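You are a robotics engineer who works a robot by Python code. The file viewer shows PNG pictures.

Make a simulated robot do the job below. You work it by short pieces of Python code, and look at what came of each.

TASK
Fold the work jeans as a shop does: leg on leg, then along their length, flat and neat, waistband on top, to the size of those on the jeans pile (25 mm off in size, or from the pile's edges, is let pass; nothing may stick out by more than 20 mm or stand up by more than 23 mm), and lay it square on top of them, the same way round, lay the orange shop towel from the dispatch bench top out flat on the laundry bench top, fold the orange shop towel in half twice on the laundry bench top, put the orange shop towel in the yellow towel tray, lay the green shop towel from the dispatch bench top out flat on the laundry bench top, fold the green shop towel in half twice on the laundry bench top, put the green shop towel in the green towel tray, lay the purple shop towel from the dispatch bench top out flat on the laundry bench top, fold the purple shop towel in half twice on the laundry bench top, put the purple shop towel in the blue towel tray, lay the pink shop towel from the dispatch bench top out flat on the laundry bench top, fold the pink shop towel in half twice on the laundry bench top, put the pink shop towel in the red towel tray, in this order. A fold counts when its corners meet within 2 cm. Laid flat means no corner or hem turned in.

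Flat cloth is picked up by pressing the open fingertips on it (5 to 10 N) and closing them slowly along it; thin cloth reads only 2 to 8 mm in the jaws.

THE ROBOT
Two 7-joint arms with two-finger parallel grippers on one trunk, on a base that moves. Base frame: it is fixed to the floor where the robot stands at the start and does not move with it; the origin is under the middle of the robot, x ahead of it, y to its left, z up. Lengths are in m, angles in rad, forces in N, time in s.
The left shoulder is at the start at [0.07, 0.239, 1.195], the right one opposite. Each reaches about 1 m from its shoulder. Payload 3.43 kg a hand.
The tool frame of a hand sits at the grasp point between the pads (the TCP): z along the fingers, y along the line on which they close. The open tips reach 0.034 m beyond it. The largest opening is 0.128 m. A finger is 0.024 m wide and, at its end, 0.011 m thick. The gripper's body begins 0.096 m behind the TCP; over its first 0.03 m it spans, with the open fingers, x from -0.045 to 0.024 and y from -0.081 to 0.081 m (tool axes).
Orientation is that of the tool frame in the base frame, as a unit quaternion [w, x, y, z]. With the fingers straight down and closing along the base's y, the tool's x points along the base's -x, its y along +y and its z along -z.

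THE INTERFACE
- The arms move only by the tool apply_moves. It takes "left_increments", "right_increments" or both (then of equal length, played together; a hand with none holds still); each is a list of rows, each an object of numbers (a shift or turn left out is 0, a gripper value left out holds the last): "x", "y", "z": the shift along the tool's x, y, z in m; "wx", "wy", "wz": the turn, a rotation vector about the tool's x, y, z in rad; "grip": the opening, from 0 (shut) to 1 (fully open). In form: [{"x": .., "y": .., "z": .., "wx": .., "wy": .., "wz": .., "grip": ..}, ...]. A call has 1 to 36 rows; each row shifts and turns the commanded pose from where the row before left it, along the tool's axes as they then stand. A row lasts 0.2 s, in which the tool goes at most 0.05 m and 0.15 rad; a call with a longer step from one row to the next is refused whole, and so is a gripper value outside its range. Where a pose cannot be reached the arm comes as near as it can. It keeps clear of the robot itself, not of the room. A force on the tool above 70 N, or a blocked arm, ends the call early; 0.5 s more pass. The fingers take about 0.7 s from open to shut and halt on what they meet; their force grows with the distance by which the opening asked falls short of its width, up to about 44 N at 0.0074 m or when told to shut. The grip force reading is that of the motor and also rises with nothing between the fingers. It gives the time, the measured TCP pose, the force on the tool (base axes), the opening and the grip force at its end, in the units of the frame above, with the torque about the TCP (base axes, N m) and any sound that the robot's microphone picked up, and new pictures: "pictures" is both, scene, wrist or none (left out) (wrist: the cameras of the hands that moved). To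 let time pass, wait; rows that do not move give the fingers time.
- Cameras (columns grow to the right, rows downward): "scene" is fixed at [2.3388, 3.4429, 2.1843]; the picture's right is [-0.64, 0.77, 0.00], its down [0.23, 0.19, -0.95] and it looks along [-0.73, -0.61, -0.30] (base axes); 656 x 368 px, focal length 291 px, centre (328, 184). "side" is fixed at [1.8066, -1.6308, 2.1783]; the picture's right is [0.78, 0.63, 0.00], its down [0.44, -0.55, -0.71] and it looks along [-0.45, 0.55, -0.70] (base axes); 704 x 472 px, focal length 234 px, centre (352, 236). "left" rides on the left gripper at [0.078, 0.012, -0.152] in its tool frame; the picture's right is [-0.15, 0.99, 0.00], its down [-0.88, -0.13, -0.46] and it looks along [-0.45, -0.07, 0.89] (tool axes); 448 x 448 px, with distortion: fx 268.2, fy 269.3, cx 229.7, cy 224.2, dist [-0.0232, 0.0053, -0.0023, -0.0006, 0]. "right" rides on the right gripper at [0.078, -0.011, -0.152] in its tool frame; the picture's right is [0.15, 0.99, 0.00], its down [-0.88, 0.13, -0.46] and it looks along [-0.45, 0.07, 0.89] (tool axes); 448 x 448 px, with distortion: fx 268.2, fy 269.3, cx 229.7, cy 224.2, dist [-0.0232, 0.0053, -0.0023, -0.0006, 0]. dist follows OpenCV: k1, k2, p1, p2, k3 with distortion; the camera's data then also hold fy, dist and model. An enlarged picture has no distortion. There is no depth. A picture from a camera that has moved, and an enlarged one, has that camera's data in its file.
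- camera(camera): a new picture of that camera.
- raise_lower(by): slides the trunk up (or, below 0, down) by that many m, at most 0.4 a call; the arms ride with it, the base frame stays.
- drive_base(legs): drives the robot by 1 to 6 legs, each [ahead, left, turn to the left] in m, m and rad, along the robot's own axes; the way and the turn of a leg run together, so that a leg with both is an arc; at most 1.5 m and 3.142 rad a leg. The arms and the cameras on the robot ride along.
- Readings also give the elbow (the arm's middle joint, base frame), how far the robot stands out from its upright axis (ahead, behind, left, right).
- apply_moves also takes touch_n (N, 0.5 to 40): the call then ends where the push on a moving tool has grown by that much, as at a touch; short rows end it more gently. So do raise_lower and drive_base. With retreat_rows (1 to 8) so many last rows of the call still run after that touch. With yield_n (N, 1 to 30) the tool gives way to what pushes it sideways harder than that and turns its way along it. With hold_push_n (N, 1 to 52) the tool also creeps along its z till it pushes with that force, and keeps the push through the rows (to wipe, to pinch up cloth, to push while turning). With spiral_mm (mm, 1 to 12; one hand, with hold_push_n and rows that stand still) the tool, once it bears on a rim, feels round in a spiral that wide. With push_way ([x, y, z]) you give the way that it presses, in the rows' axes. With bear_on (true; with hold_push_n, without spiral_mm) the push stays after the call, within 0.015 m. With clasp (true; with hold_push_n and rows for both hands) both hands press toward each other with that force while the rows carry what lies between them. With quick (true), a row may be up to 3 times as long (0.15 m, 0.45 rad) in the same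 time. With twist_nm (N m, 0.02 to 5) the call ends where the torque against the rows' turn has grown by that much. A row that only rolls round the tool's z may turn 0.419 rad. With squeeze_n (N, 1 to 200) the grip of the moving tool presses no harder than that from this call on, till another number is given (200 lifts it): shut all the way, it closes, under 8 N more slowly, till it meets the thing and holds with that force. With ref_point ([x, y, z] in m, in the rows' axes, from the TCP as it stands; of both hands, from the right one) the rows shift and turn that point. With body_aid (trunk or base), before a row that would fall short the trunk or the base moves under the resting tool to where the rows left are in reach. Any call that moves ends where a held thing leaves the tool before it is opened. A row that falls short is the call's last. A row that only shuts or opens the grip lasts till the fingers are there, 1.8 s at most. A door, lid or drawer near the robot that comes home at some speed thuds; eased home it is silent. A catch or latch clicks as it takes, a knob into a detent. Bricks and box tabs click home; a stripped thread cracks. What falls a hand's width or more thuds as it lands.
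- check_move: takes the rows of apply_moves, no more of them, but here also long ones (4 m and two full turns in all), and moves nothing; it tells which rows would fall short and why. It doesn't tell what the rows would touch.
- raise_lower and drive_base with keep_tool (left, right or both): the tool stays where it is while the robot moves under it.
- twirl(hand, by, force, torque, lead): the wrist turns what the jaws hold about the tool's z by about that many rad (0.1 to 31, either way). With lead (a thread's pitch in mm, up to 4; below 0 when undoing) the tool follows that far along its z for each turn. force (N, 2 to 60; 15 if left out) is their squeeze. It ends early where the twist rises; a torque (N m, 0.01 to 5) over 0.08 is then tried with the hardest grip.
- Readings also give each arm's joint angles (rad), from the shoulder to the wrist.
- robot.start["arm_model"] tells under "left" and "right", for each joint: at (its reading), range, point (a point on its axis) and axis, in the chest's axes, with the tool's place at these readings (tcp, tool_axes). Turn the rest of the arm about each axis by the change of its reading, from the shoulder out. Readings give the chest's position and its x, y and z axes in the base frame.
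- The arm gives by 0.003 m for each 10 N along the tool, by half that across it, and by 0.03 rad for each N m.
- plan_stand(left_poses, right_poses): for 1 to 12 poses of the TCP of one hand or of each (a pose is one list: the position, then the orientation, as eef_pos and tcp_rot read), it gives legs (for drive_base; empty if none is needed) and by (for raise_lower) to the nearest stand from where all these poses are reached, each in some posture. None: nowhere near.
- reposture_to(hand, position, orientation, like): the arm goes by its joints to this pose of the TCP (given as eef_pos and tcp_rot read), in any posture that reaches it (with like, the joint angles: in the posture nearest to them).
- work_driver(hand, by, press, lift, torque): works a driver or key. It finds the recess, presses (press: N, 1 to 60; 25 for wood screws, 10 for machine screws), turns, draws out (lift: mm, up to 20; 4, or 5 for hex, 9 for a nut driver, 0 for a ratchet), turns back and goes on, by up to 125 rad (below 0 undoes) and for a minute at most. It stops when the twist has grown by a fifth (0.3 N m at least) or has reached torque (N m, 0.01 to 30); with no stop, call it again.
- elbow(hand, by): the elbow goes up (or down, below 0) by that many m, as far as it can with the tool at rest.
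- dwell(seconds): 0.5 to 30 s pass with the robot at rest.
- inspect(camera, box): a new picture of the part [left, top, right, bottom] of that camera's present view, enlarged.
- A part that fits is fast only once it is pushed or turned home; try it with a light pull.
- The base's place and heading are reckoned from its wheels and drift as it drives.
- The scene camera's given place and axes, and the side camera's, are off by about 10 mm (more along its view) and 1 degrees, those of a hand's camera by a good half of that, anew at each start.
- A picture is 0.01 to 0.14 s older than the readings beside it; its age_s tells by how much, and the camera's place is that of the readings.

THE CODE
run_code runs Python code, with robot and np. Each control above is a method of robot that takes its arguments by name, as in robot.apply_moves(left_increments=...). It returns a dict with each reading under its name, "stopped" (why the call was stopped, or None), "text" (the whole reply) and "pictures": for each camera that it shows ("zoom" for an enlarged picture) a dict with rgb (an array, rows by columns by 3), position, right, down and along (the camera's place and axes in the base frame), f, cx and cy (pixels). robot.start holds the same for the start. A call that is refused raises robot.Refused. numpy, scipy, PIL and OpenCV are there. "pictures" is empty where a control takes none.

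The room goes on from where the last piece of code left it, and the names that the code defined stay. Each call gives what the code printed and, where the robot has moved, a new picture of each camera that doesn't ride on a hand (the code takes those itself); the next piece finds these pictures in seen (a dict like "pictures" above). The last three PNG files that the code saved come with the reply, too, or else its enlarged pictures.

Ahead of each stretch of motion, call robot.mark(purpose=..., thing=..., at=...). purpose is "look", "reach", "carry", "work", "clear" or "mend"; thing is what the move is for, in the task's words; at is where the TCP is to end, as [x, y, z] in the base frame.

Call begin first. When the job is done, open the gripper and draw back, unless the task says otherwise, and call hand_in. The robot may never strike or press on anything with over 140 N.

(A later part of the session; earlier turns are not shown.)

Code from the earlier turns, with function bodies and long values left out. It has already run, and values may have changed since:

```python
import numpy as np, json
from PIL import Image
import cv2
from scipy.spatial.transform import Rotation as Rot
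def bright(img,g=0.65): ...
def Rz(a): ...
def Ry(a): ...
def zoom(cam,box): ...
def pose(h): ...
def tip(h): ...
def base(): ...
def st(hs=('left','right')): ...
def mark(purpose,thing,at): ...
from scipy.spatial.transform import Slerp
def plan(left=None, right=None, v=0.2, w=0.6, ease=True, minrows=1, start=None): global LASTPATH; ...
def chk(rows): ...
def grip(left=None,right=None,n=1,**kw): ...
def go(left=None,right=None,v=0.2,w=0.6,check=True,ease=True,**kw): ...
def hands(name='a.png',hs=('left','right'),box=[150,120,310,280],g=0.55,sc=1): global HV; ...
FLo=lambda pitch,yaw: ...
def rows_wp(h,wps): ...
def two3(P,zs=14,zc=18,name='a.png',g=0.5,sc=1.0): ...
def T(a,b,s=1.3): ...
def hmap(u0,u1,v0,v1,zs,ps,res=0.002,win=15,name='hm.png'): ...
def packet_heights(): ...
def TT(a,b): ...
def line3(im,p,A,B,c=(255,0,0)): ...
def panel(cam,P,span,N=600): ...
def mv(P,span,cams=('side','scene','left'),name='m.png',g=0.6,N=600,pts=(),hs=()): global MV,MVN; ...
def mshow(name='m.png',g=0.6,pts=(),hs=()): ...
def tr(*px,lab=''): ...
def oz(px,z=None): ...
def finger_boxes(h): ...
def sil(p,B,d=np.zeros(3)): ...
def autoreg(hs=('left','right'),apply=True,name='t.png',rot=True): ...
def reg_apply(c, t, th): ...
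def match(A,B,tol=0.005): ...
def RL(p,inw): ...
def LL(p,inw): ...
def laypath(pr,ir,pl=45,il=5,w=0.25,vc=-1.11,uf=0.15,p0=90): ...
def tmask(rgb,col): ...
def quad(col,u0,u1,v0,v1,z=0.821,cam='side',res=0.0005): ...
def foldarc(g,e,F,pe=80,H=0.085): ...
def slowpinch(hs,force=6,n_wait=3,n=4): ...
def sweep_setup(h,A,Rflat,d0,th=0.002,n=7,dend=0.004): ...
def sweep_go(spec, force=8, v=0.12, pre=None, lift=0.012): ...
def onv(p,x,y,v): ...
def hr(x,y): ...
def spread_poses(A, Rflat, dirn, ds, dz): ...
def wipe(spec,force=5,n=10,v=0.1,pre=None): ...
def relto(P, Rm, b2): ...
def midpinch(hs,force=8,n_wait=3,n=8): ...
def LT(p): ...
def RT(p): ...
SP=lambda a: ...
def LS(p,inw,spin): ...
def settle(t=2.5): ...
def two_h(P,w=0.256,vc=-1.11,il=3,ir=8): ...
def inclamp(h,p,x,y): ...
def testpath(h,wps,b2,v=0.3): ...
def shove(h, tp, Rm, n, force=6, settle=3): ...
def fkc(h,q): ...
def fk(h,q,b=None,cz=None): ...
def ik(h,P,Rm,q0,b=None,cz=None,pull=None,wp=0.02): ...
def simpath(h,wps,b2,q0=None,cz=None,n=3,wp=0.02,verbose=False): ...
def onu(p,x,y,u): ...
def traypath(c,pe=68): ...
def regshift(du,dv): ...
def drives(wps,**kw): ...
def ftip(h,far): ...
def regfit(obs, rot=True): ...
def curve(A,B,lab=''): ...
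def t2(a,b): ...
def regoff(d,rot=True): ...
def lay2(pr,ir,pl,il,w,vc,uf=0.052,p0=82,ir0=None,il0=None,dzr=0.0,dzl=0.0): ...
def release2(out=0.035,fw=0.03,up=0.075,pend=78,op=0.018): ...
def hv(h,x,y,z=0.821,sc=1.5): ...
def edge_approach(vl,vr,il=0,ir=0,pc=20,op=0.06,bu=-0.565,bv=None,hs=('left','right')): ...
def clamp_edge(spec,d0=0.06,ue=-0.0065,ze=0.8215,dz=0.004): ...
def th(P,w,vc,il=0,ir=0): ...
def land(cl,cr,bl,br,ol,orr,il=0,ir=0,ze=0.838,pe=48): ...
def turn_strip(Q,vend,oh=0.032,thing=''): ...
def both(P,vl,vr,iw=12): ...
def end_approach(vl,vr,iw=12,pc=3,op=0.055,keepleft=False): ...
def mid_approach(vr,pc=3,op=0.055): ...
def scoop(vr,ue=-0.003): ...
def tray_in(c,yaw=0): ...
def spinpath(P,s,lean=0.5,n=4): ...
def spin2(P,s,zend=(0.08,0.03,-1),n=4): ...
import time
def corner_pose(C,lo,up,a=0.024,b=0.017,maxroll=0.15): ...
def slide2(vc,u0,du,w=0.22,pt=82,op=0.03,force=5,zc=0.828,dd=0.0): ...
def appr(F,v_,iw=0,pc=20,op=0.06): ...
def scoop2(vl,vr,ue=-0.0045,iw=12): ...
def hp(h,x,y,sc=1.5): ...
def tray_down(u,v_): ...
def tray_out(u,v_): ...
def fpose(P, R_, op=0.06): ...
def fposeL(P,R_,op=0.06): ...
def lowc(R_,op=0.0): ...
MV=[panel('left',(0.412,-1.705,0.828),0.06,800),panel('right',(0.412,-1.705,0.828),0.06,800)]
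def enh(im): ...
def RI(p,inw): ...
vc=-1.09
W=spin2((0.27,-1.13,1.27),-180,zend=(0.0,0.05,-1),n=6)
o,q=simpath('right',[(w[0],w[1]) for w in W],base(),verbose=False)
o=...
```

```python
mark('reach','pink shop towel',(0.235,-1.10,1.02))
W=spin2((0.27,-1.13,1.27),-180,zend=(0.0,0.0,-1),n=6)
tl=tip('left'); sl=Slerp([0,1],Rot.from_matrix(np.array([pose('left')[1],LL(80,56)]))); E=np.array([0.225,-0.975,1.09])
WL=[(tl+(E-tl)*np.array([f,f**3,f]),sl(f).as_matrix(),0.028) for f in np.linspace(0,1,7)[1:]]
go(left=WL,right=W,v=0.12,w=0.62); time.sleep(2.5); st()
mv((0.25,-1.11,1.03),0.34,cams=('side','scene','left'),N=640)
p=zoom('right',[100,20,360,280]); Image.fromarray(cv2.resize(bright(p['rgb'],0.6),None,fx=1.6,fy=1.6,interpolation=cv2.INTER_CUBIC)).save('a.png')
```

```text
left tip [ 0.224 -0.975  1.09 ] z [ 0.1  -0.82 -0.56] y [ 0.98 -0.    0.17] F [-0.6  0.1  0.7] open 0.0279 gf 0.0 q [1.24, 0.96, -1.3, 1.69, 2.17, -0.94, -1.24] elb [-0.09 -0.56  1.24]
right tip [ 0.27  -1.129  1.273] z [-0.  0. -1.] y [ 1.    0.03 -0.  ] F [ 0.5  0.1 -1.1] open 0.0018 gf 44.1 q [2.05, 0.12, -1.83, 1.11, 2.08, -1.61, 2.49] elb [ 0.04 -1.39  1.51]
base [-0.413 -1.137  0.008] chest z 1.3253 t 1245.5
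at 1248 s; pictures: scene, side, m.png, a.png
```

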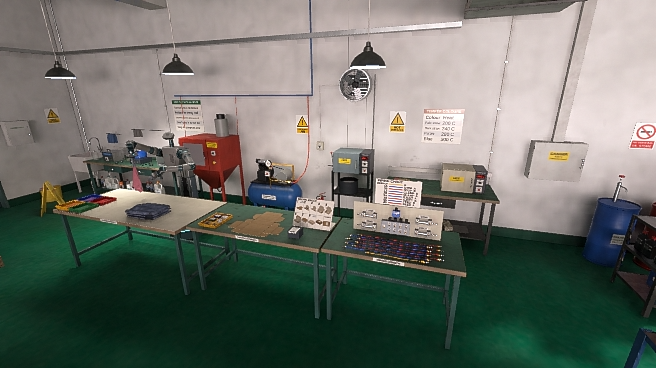

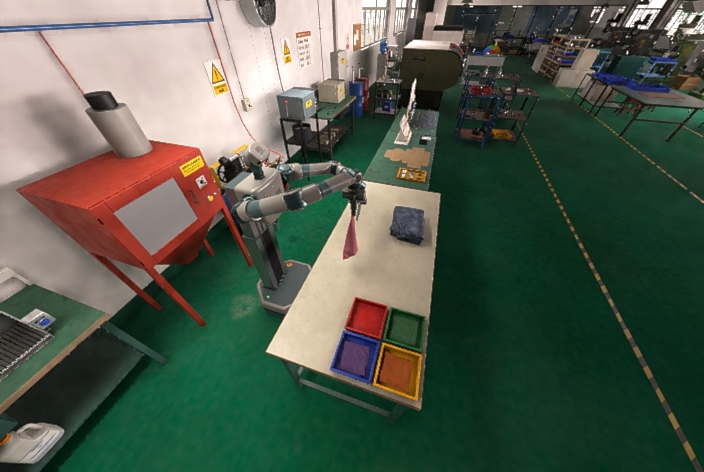

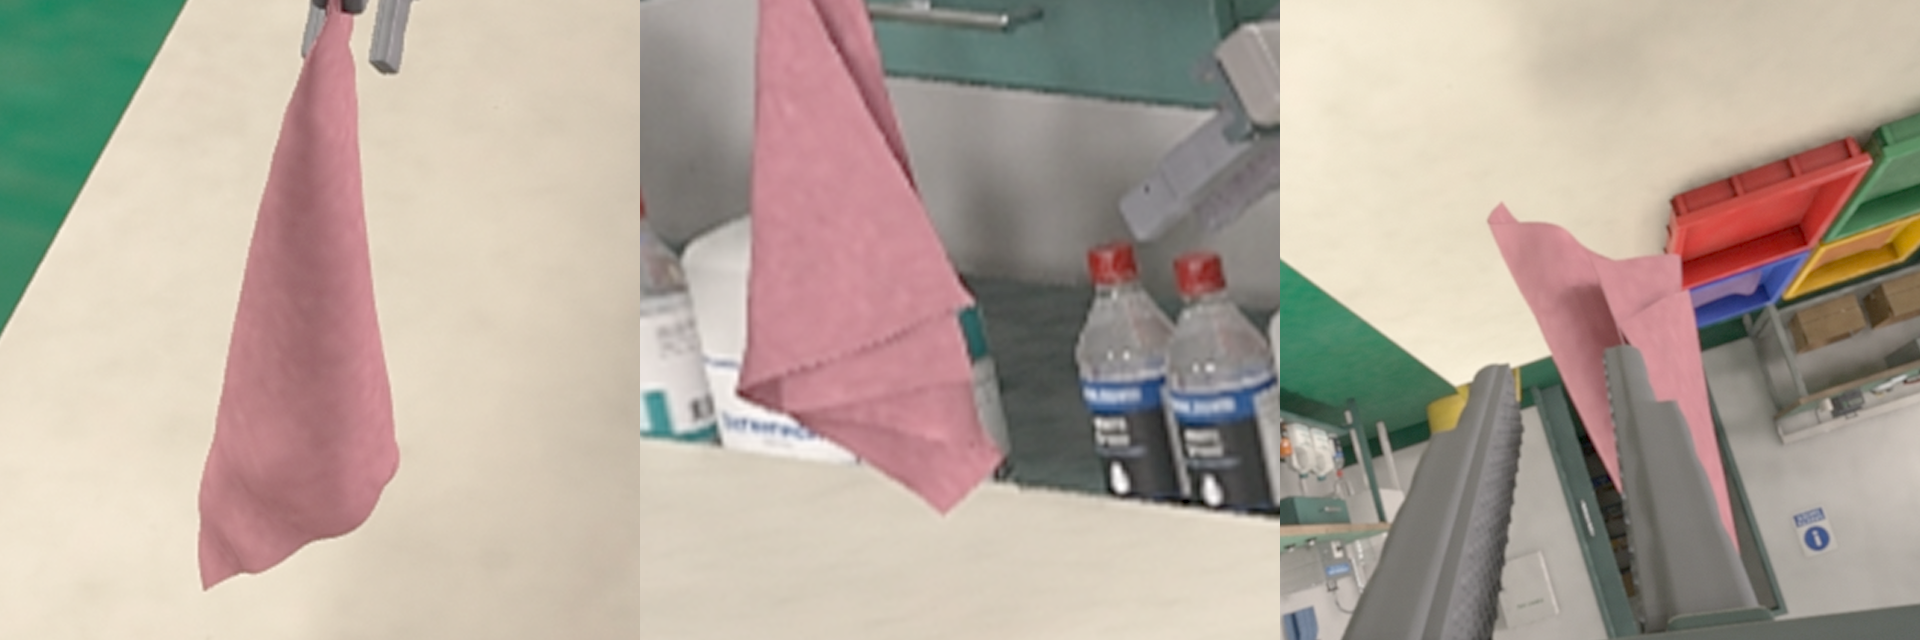

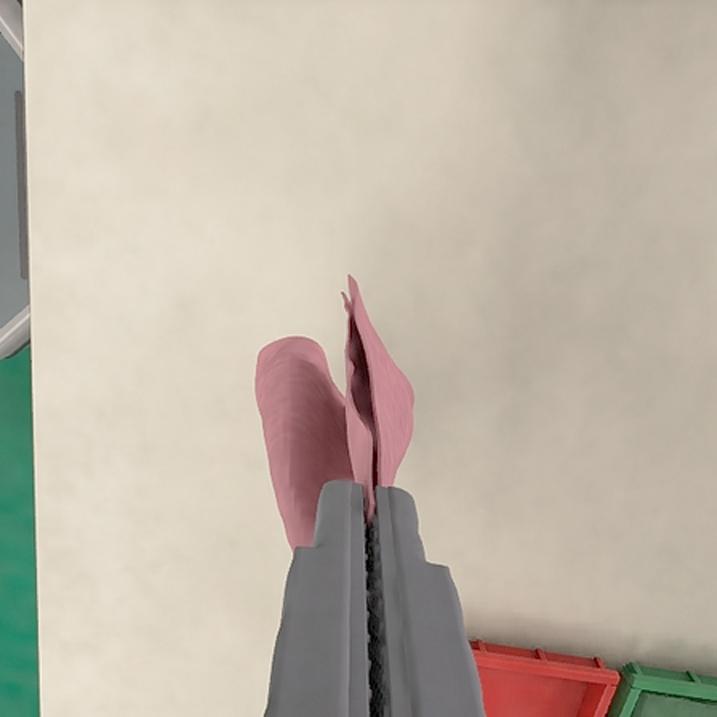

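```python
mv((0.27,-1.11,1.02),0.2,cams=('scene','left','right'),N=640,g=0.55)
Image.fromarray(np.hstack([enh(p['rgb']) for p in MV])).save('a.png')
```

```text
at 1248 s; pictures: m.png, a.png
```

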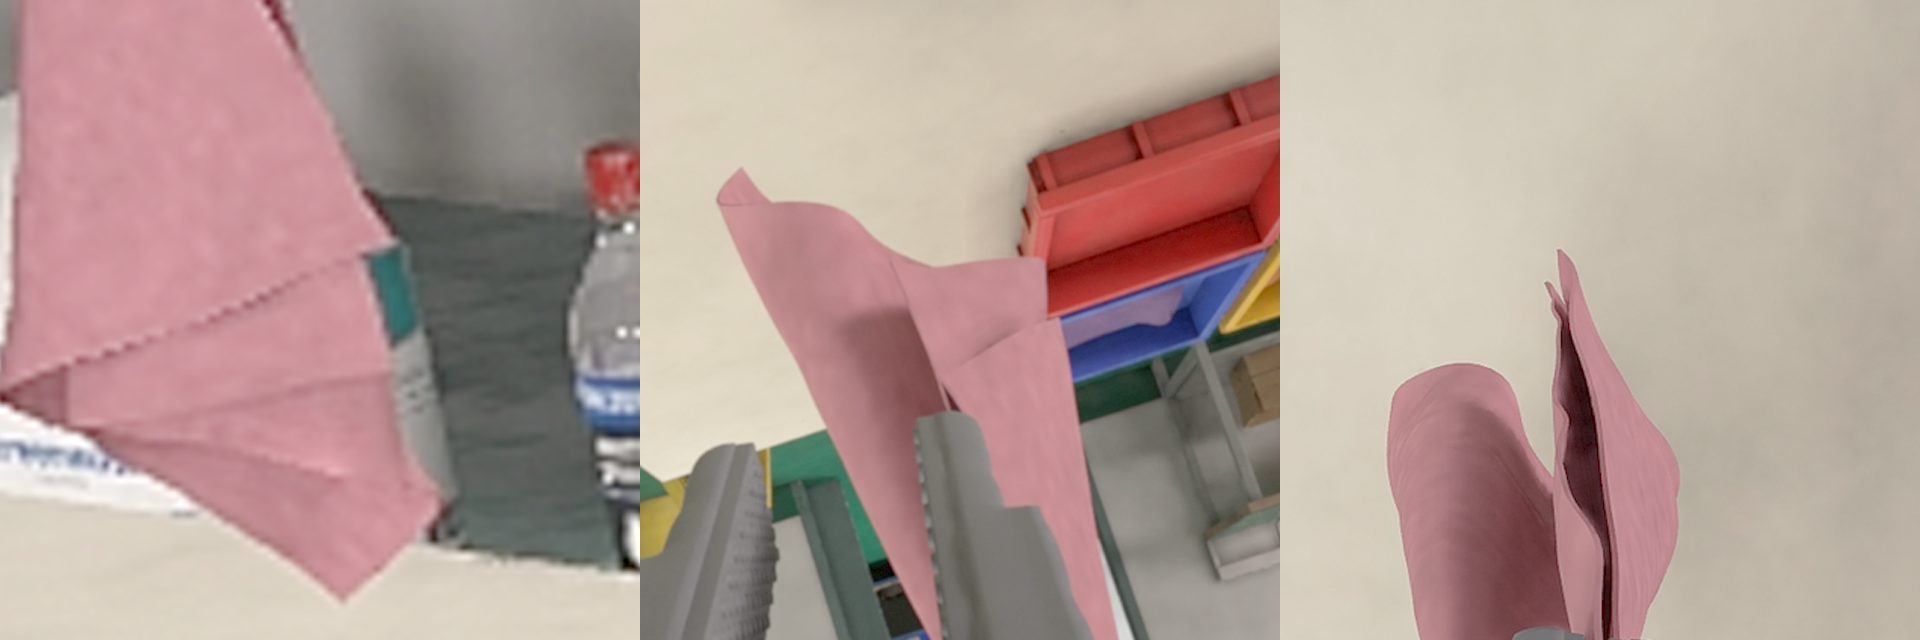

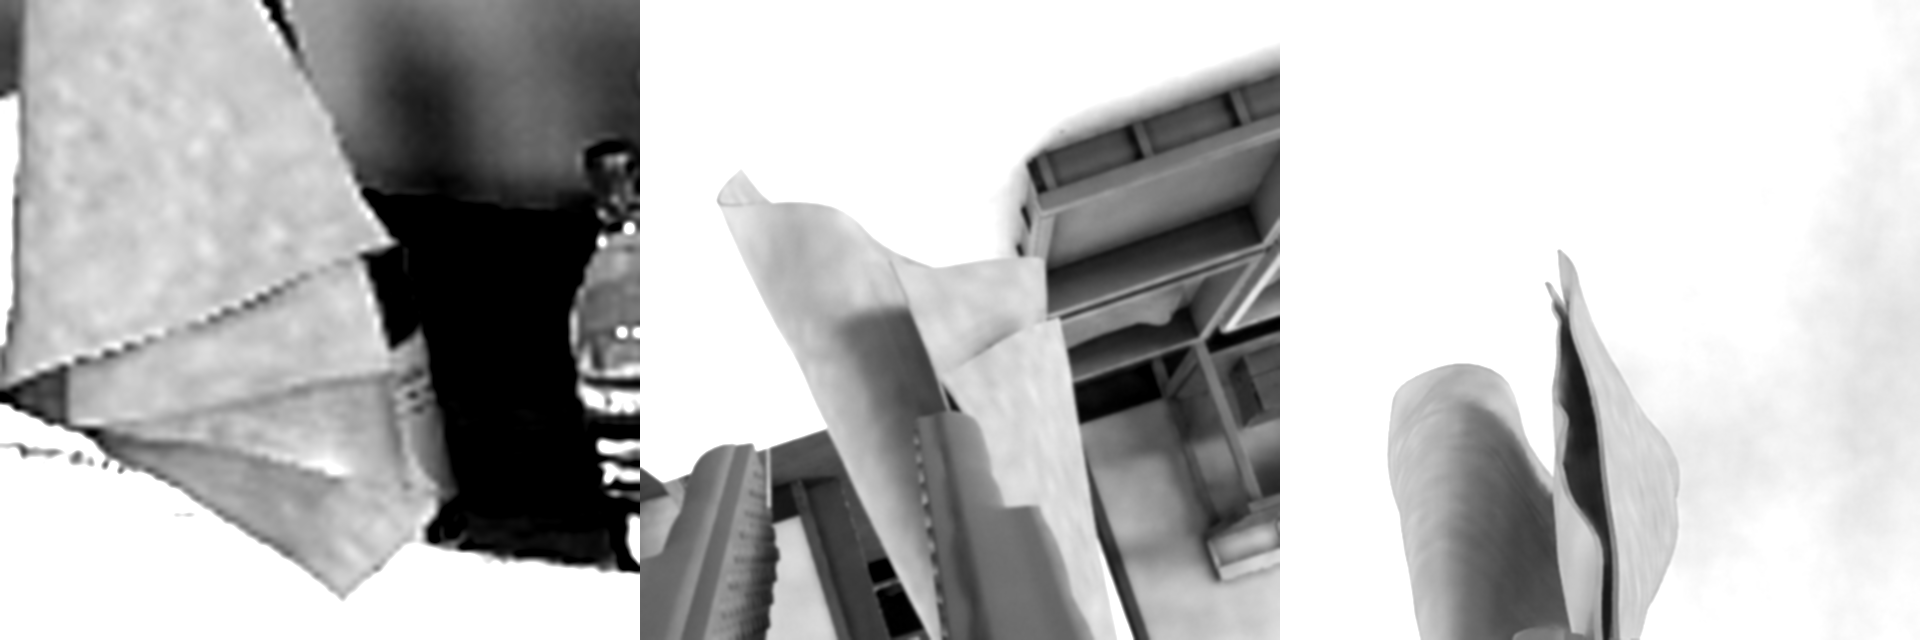

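```python
CB=tr((402,243),(945,376),(1560,250),lab='upper corner')
CA=tr((388,373),(890,257),(1547,283),lab='lower corner')
FB=tr((2,392),(1060,320),lab='upper fold'); FA=tr((70,425),(1045,259),lab='lower fold')
D=tr((343,602),(742,168),lab='diag')
hb=curve([(320,270),(240,303),(160,335),(80,362)],[(945,376),(985,352),(1020,331),(1060,320)],lab='upper lower-hem')
ha=curve([(320,380),(240,395),(160,413)],[(890,257),(930,267),(985,262),(1040,257)],lab='lower lower-hem')
print(np.linalg.norm(CB-tip('right')),np.linalg.norm(CA-tip('right')))
mshow(pts=[CB,CA]+list(hb)+list(ha))
```

```text
upper corner [ 0.256 -1.089  1.042] [0.0014, 0.0028, 0.002]
lower corner [ 0.254 -1.105  0.996] [0.0016, 0.0017, 0.002]
upper fold [ 0.316 -1.192  1.003] [0.0003, 0.0003]
lower fold [ 0.313 -1.168  0.99 ] [0.0031, 0.0031]
diag [ 0.215 -1.2    0.897] [0.0009, 0.0009]
upper lower-hem (320, 270) [955. 370.] [ 0.264 -1.113  1.034] 0.0
upper lower-hem (240, 303) [981. 354.] [ 0.276 -1.135  1.025] 0.0
upper lower-hem (160, 335) [1002.  342.] [ 0.287 -1.157  1.015] 0.0
upper lower-hem (80, 362) [1006.  339.] [ 0.293 -1.187  1.006] 0.0
lower lower-hem (320, 380) [945. 266.] [ 0.271 -1.114  1.   ] 0.0
lower lower-hem (240, 395) [1002.  260.] [ 0.291 -1.124  1.   ] 0.0
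lower lower-hem (160, 413) [1040.  257.] [ 0.306 -1.139  0.997] 0.0003
0.23407589905594284 0.27752873392193556
at 1248 s; pictures: m.png
```

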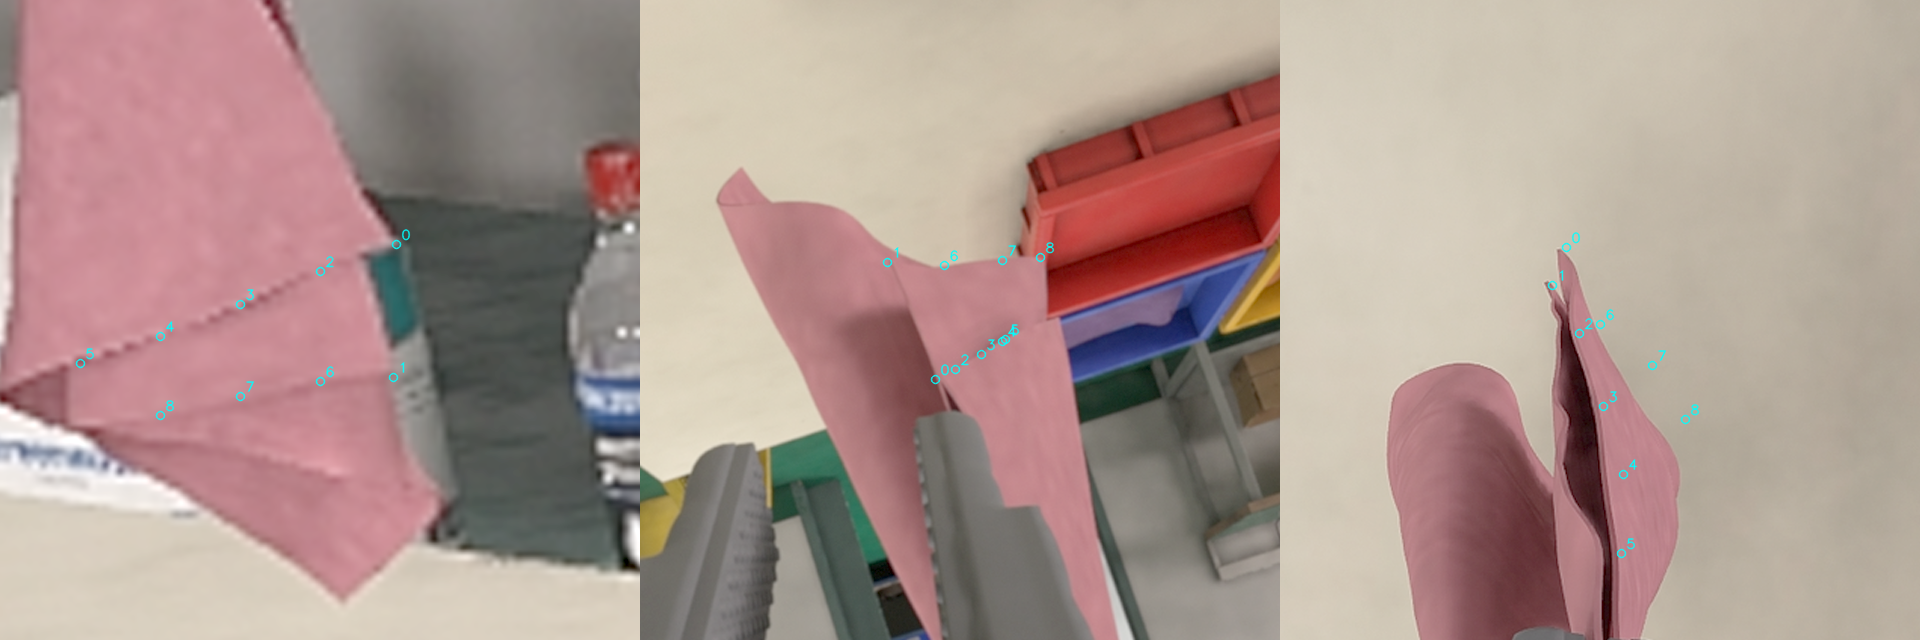

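```python
G,R_=corner_pose(CA,(0.5,-0.85,-0.2),(0.08,-0.05,0.99),a=0.022,b=0.014)
print(np.round(G,3),np.round(R_,2))
Gp=G-0.06*R_[:,2]
o,q=simpath('left',[(Gp,R_),(G,R_)],base(),n=6,verbose=True); print(o)
o,q=simpath('left',[((0.28,-1.03,1.10),LL(82,40)),((0.30,-0.975,1.17),LL(82,0))],base(),q0=q,n=8,verbose=True); print(o)
mark('reach','pink shop towel',G)
go(left=[(Gp,R_,0.026)],v=0.1,w=0.5); st()
mv(CA+[0,0,0.01],0.14,cams=('scene','left','right'),N=640,g=0.55,pts=[CA,CB])
```

```text
[ 0.267 -1.126  1.006] [[-0.14  0.86  0.5 ]
 [ 0.15  0.51 -0.84]
 [-0.98 -0.04 -0.2 ]]
    [ 0.38  0.58 -0.52  1.86  1.43 -0.65 -0.65] [-0.18 -0.67  1.  ]
    [ 0.51  0.53 -0.7   1.75  1.39 -0.54 -0.6 ] [-0.13 -0.7   1.01]
[0.65, 0.67]
    [ 1.28  0.69 -1.16  1.55  1.75 -1.21 -0.86] [-0.   -0.64  1.24]
    [ 1.84  0.48 -1.72  1.44  1.7  -1.5  -0.63] [ 0.04 -0.72  1.43]
[0.76, 0.51]
left tip [ 0.235 -1.076  1.021] z [ 0.5  -0.85 -0.19] y [ 0.86  0.51 -0.05] F [0.4 0.2 0.4] open 0.0265 gf 0.0 q [0.93, 0.87, -1.39, 1.88, 2.11, -0.04, -0.99] elb [-0.1  -0.59  1.15]
right tip [ 0.268 -1.129  1.271] z [-0.  0. -1.] y [ 1.    0.03 -0.  ] F [ 0.8  0.3 -0.2] open 0.0018 gf 44.3 q [2.05, 0.12, -1.83, 1.11, 2.08, -1.61, 2.5] elb [ 0.05 -1.39  1.51]
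base [-0.413 -1.137  0.008] chest z 1.3229 t 1250.1
at 1250 s; pictures: scene, side, m.png
```

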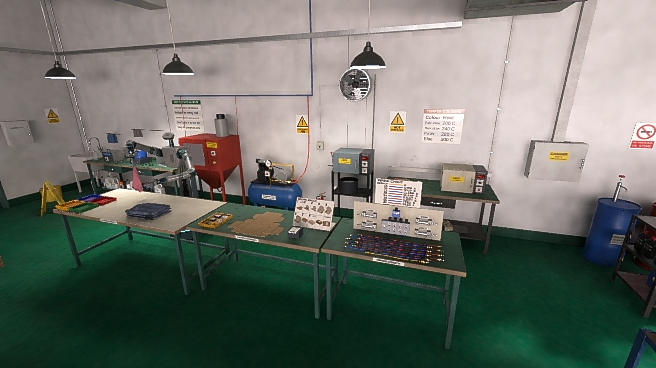

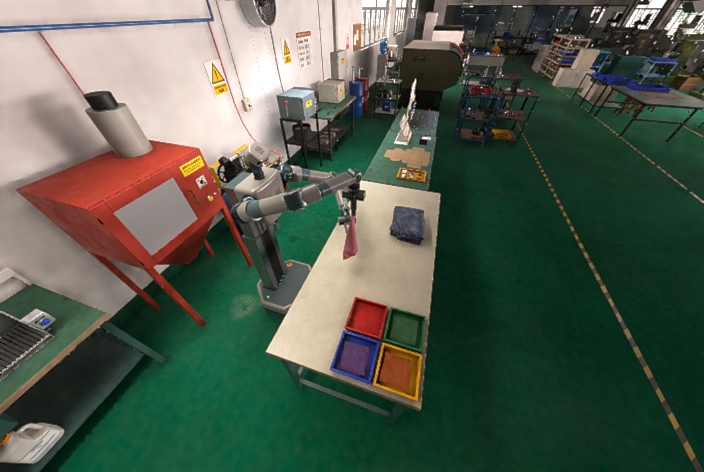

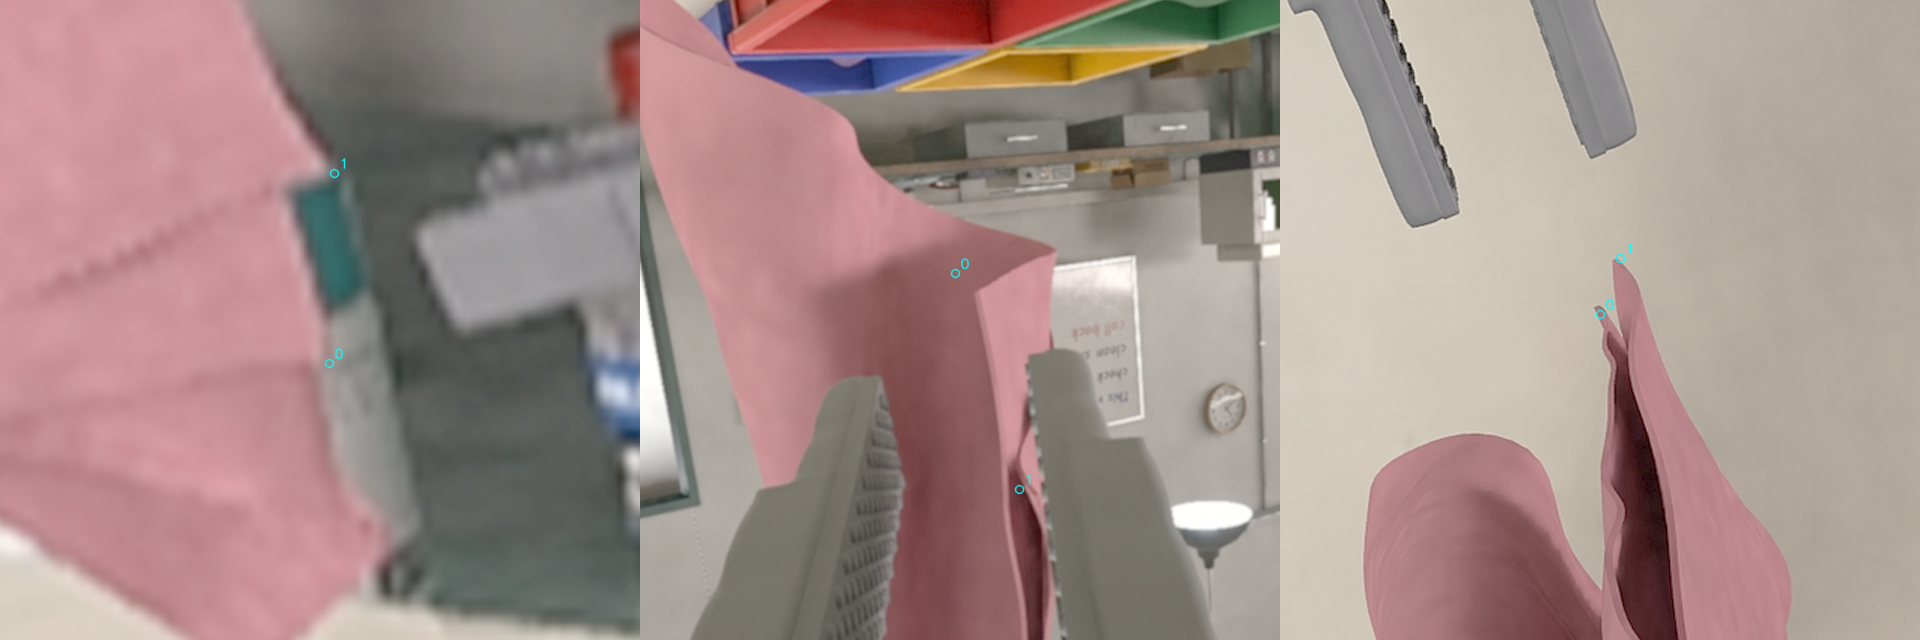

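```python
CA=tr((322,366),(976,291),(1595,307),lab='A'); CA2=tr((976,291),(1595,307),lab='A l+r'); CA3=tr((322,366),(976,291),lab='A s+l')
CB=tr((336,174),(1018,468),(1614,260),lab='B')
ha=curve([(250,375),(170,388),(90,402),(10,416)],[(976,291),(995,278),(1015,268),(1035,259),(1056,252)],lab='A hem')
hb=curve([(260,192),(180,226),(100,258),(20,295)],[(1018,468),(1024,430),(1035,390),(1052,330)],lab='B hem')
Rl=pose('left')[1]
for nm,X in [('A',CA),('A2',CA2),('A3',CA3),('B',CB)]+[('ha',x) for x in ha]+[('hb',x) for x in hb]: print(nm,np.round(Rl.T@(X-tip('left')),3))
```

```text
A [ 0.255 -1.103  0.999] [0.0025, 0.0026, 0.0031]
A l+r [ 0.254 -1.102  1.001] [0.0023, 0.0023]
A s+l [ 0.258 -1.102  0.999] [0.0018, 0.0018]
B [ 0.255 -1.09   1.04 ] [0.0019, 0.0021, 0.0006]
A hem (250, 375) [1006.  272.] [ 0.269 -1.11   0.998] 0.0
A hem (170, 388) [1021.  265.] [ 0.28  -1.12   0.997] 0.0
A hem (90, 402) [1037.  258.] [ 0.291 -1.131  0.997] 0.0
A hem (10, 416) [1054.  253.] [ 0.302 -1.14   0.996] 0.0
B hem (260, 192) [1020.  458.] [ 0.264 -1.102  1.039] 0.0
B hem (180, 226) [1027.  419.] [ 0.274 -1.114  1.033] 0.0
B hem (100, 258) [1036.  386.] [ 0.284 -1.126  1.028] 0.0
B hem (20, 295) [1045.  353.] [ 0.295 -1.138  1.022] 0.0
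A [0.015 0.005 0.037]
A2 [0.014 0.004 0.036]
A3 [0.015 0.007 0.038]
B [-0.023  0.009  0.018]
ha [0.013 0.013 0.05 ]
ha [0.011 0.017 0.064]
ha [0.009 0.021 0.078]
ha [0.006 0.026 0.092]
hb [-0.025  0.011  0.033]
hb [-0.023  0.013  0.049]
hb [-0.021  0.017  0.066]
hb [-0.018  0.02   0.082]
at 1250 s; pictures: none, as the robot has not moved
```

```python
t=tip('left'); G=t+Rl@np.array([-0.002,0.011,0.060])
go(left=[(t+Rl@np.array([-0.001,0.007,0.028]),Rl,None),(G,Rl,None)],v=0.07)
grip(left=0.0); st()
mv(G,0.14,cams=('scene','left','right'),N=640,g=0.55)
```

```text
left tip [ 0.276 -1.121  1.01 ] z [ 0.49 -0.85 -0.2 ] y [ 0.86  0.51 -0.05] F [ 0.5 -0.1  0.2] open 0.0021 gf 43.7 q [0.97, 0.74, -1.42, 1.74, 2.09, -0.04, -0.96] elb [-0.06 -0.63  1.14]
right tip [ 0.268 -1.129  1.271] z [-0.  0. -1.] y [ 1.    0.03 -0.  ] F [ 0.2 -0.4  0. ] open 0.0018 gf 43.7 q [2.05, 0.12, -1.83, 1.11, 2.08, -1.61, 2.5] elb [ 0.05 -1.39  1.51]
base [-0.413 -1.137  0.008] chest z 1.3229 t 1252.5
at 1253 s; pictures: scene, side, m.png
```

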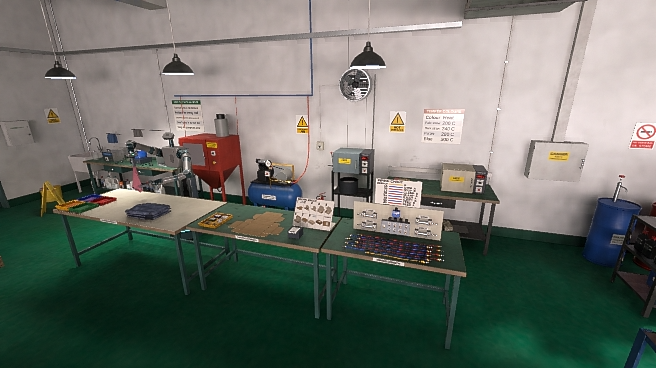

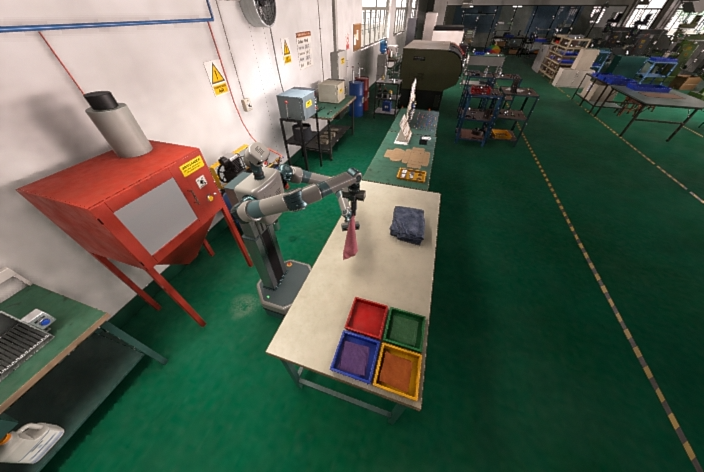

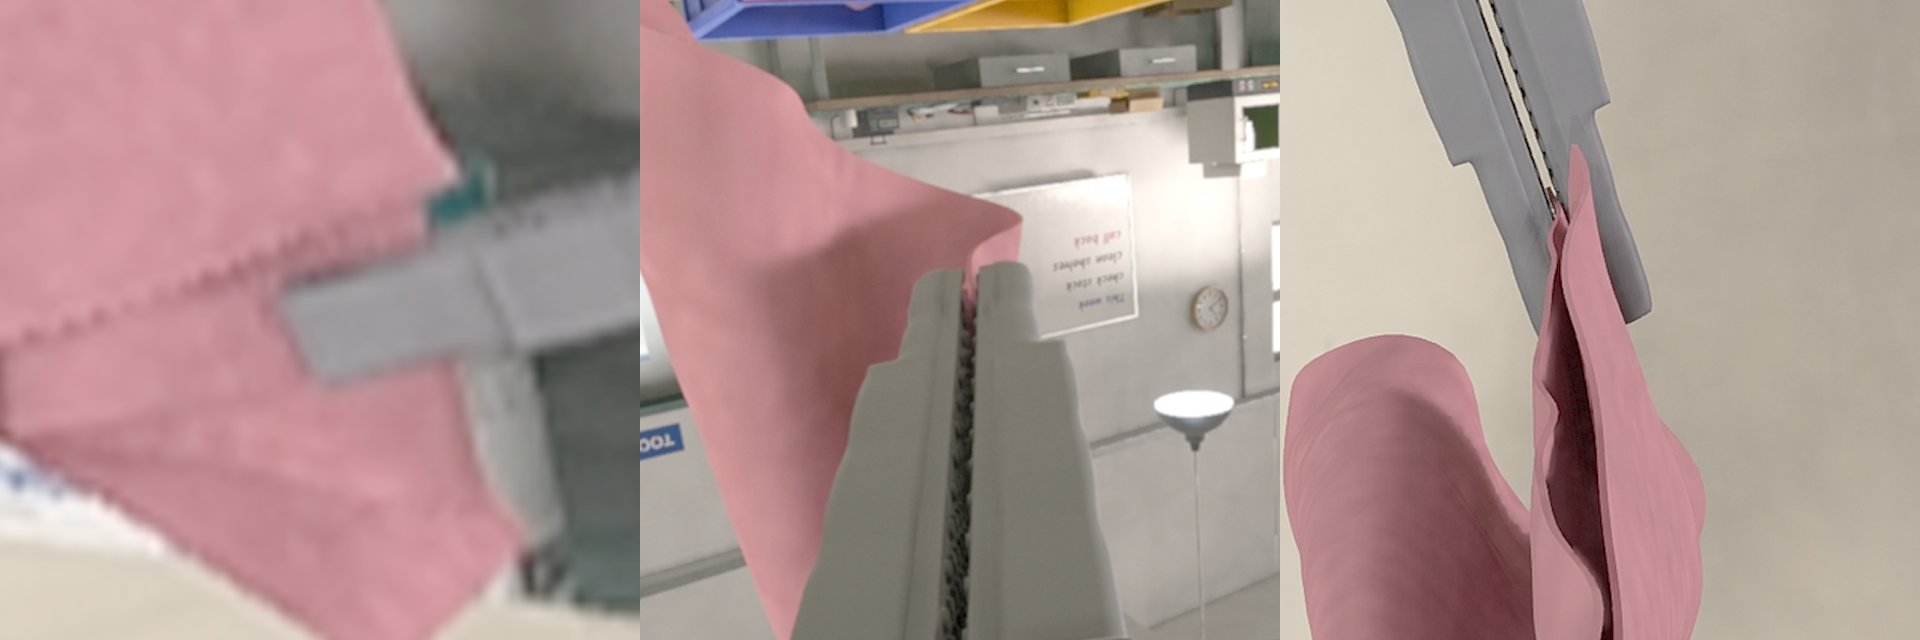

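```python
vc=-1.09
mark('work','pink shop towel',(0.30,vc+0.12,1.17))
WR=[((0.275,-1.15,1.255),RI(88,12),None),((0.29,-1.185,1.215),RI(85,33),None),((0.30,vc-0.12,1.17),RI(82,55),None)]
WL=[((0.283,-1.06,1.03),Rz(np.radians(10))@LL(85,60),None),((0.292,-0.995,1.08),LL(83,35),None),((0.30,vc+0.12,1.17),LL(82,5),None)]
go(left=WL,right=WR,v=0.11,w=0.5); time.sleep(2.0); st()
mv((0.30,vc,1.04),0.48,cams=('side','scene'),N=800)
```

```text
left tip [ 0.298 -0.97   1.17 ] z [ 0.14 -0.08 -0.99] y [0.99 0.   0.14] F [ 0.7 -1.3 -1.2] open 0.0021 gf 44.0 q [1.88, 0.54, -1.78, 1.49, 1.77, -1.4, -0.66] elb [ 0.02 -0.7   1.44]
right tip [ 0.302 -1.213  1.169] z [ 0.08  0.82 -0.57] y [ 0.99 -0.    0.14] F [-0.3  1.3 -0.6] open 0.0018 gf 44.4 q [1.51, 0.73, -1.48, 1.46, 2.27, -0.95, 2.0] elb [ 0.   -1.63  1.31]
base [-0.413 -1.137  0.008] chest z 1.3259 t 1257.7
at 1259 s; pictures: scene, side, m.png
```

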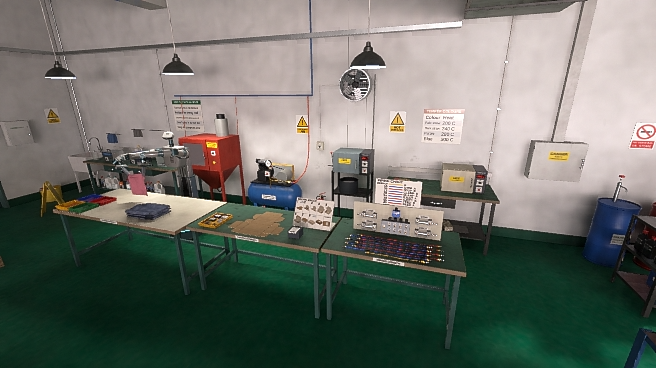

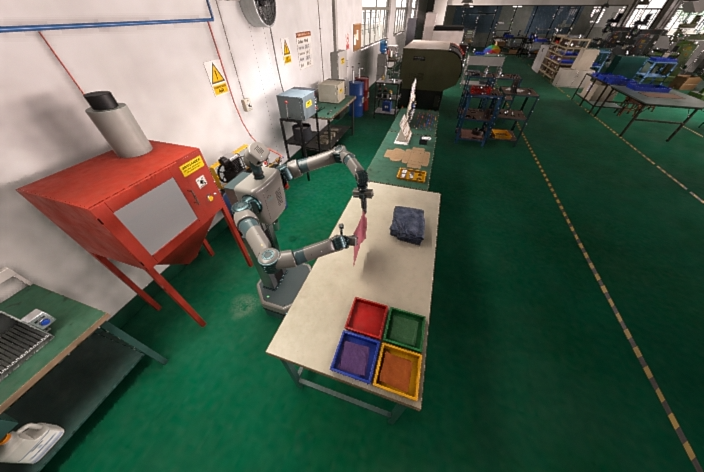

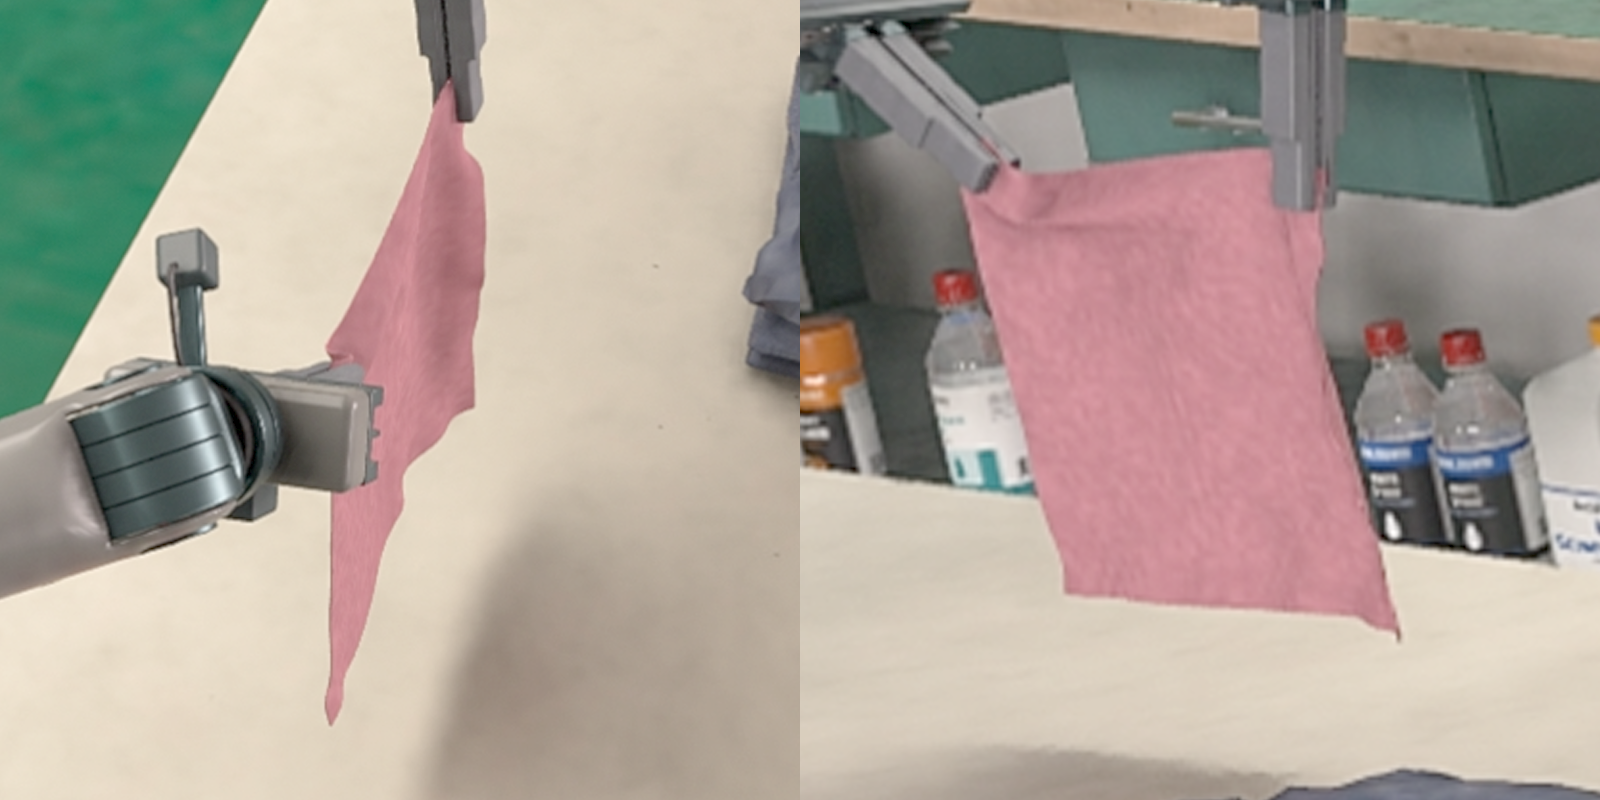

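```python
tr((330,725),(1065,592),lab='bottom right'); tr((473,407),(1400,642),lab='bottom left')
w=0.245; vc=-1.09
Pp=[(0.42,1.15,0.0),(0.465,1.115,0.1),(0.445,1.07,0.22),(0.385,0.995,0.5),(0.28,0.90,0.85),(0.19,0.852,1),(0.15,0.837,1)]
du=0.052-0.15
WL=[((u+du,vc+w/2,z),LL(82+(54-82)*s,5),None) for u,z,s in Pp]
WR=[((u+du+0.004*s,vc-w/2,z+0.005*s),RI(82+(60-82)*s,55-7*s),None) for u,z,s in Pp]
print(chk(plan(left=WL,right=WR,v=0.13,w=0.5))['text'])
P_,R_,_=WR[-1]
body=[np.array(P_)+R_@np.array([x,y,-0.13]) for x in (-0.045,0.024) for y in (-0.081,0.081)]; print(np.round(body,3), np.round(np.array(P_)+lowc(R_),3))
```

```text
bottom right [ 0.303 -1.235  0.903] [0.0007, 0.0007]
bottom left [ 0.313 -0.951  0.905] [0.0007, 0.0007]
every row is in reach
[[-0.041 -1.339  0.848]
 [ 0.099 -1.339  0.929]
 [-0.067 -1.293  0.892]
 [ 0.074 -1.293  0.973]] [ 0.052 -1.22   0.83 ]
at 1259 s; pictures: scene, side
```

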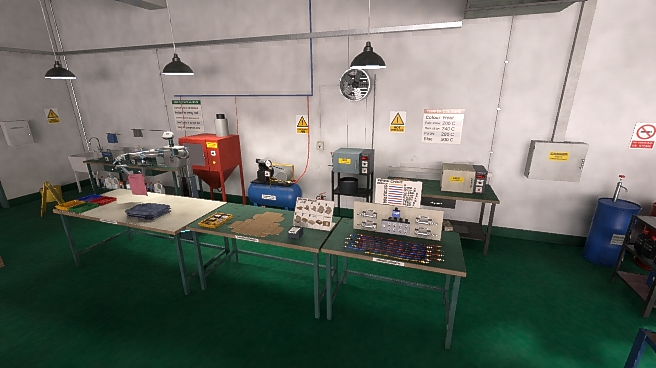

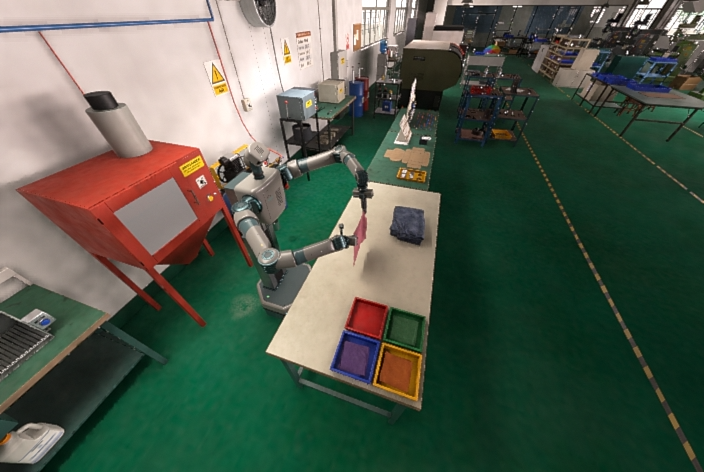

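```python
mark('work','pink shop towel',(0.052,vc,0.84))
go(left=WL,right=WR,v=0.13,w=0.5); st()
mv((0.17,vc,0.83),0.48,cams=('side','scene'),N=800)
hands(box=[20,40,428,448],sc=1.5)
```

```text
left tip [ 0.055 -0.968  0.835] z [ 0.59 -0.09 -0.81] y [0.81 0.   0.59] F [ 0.4  0.  -0.2] open 0.0021 gf 44.3 q [1.15, 0.72, -2.1, 2.36, 0.1, -1.43, 0.39] elb [-0.04 -0.63  1.17]
right tip [ 0.056 -1.209  0.844] z [ 0.33  0.74 -0.58] y [0.87 0.01 0.5 ] F [ 0.3 -0.1 -0.3] open 0.0018 gf 44.0 q [0.62, 0.95, -1.4, 2.1, 0.65, -0.38, 2.63] elb [-0.17 -1.7   1.11]
base [-0.413 -1.137  0.008] chest z 1.3248 t 1264.5
at 1264 s; pictures: scene, side, m.png, a.png
```

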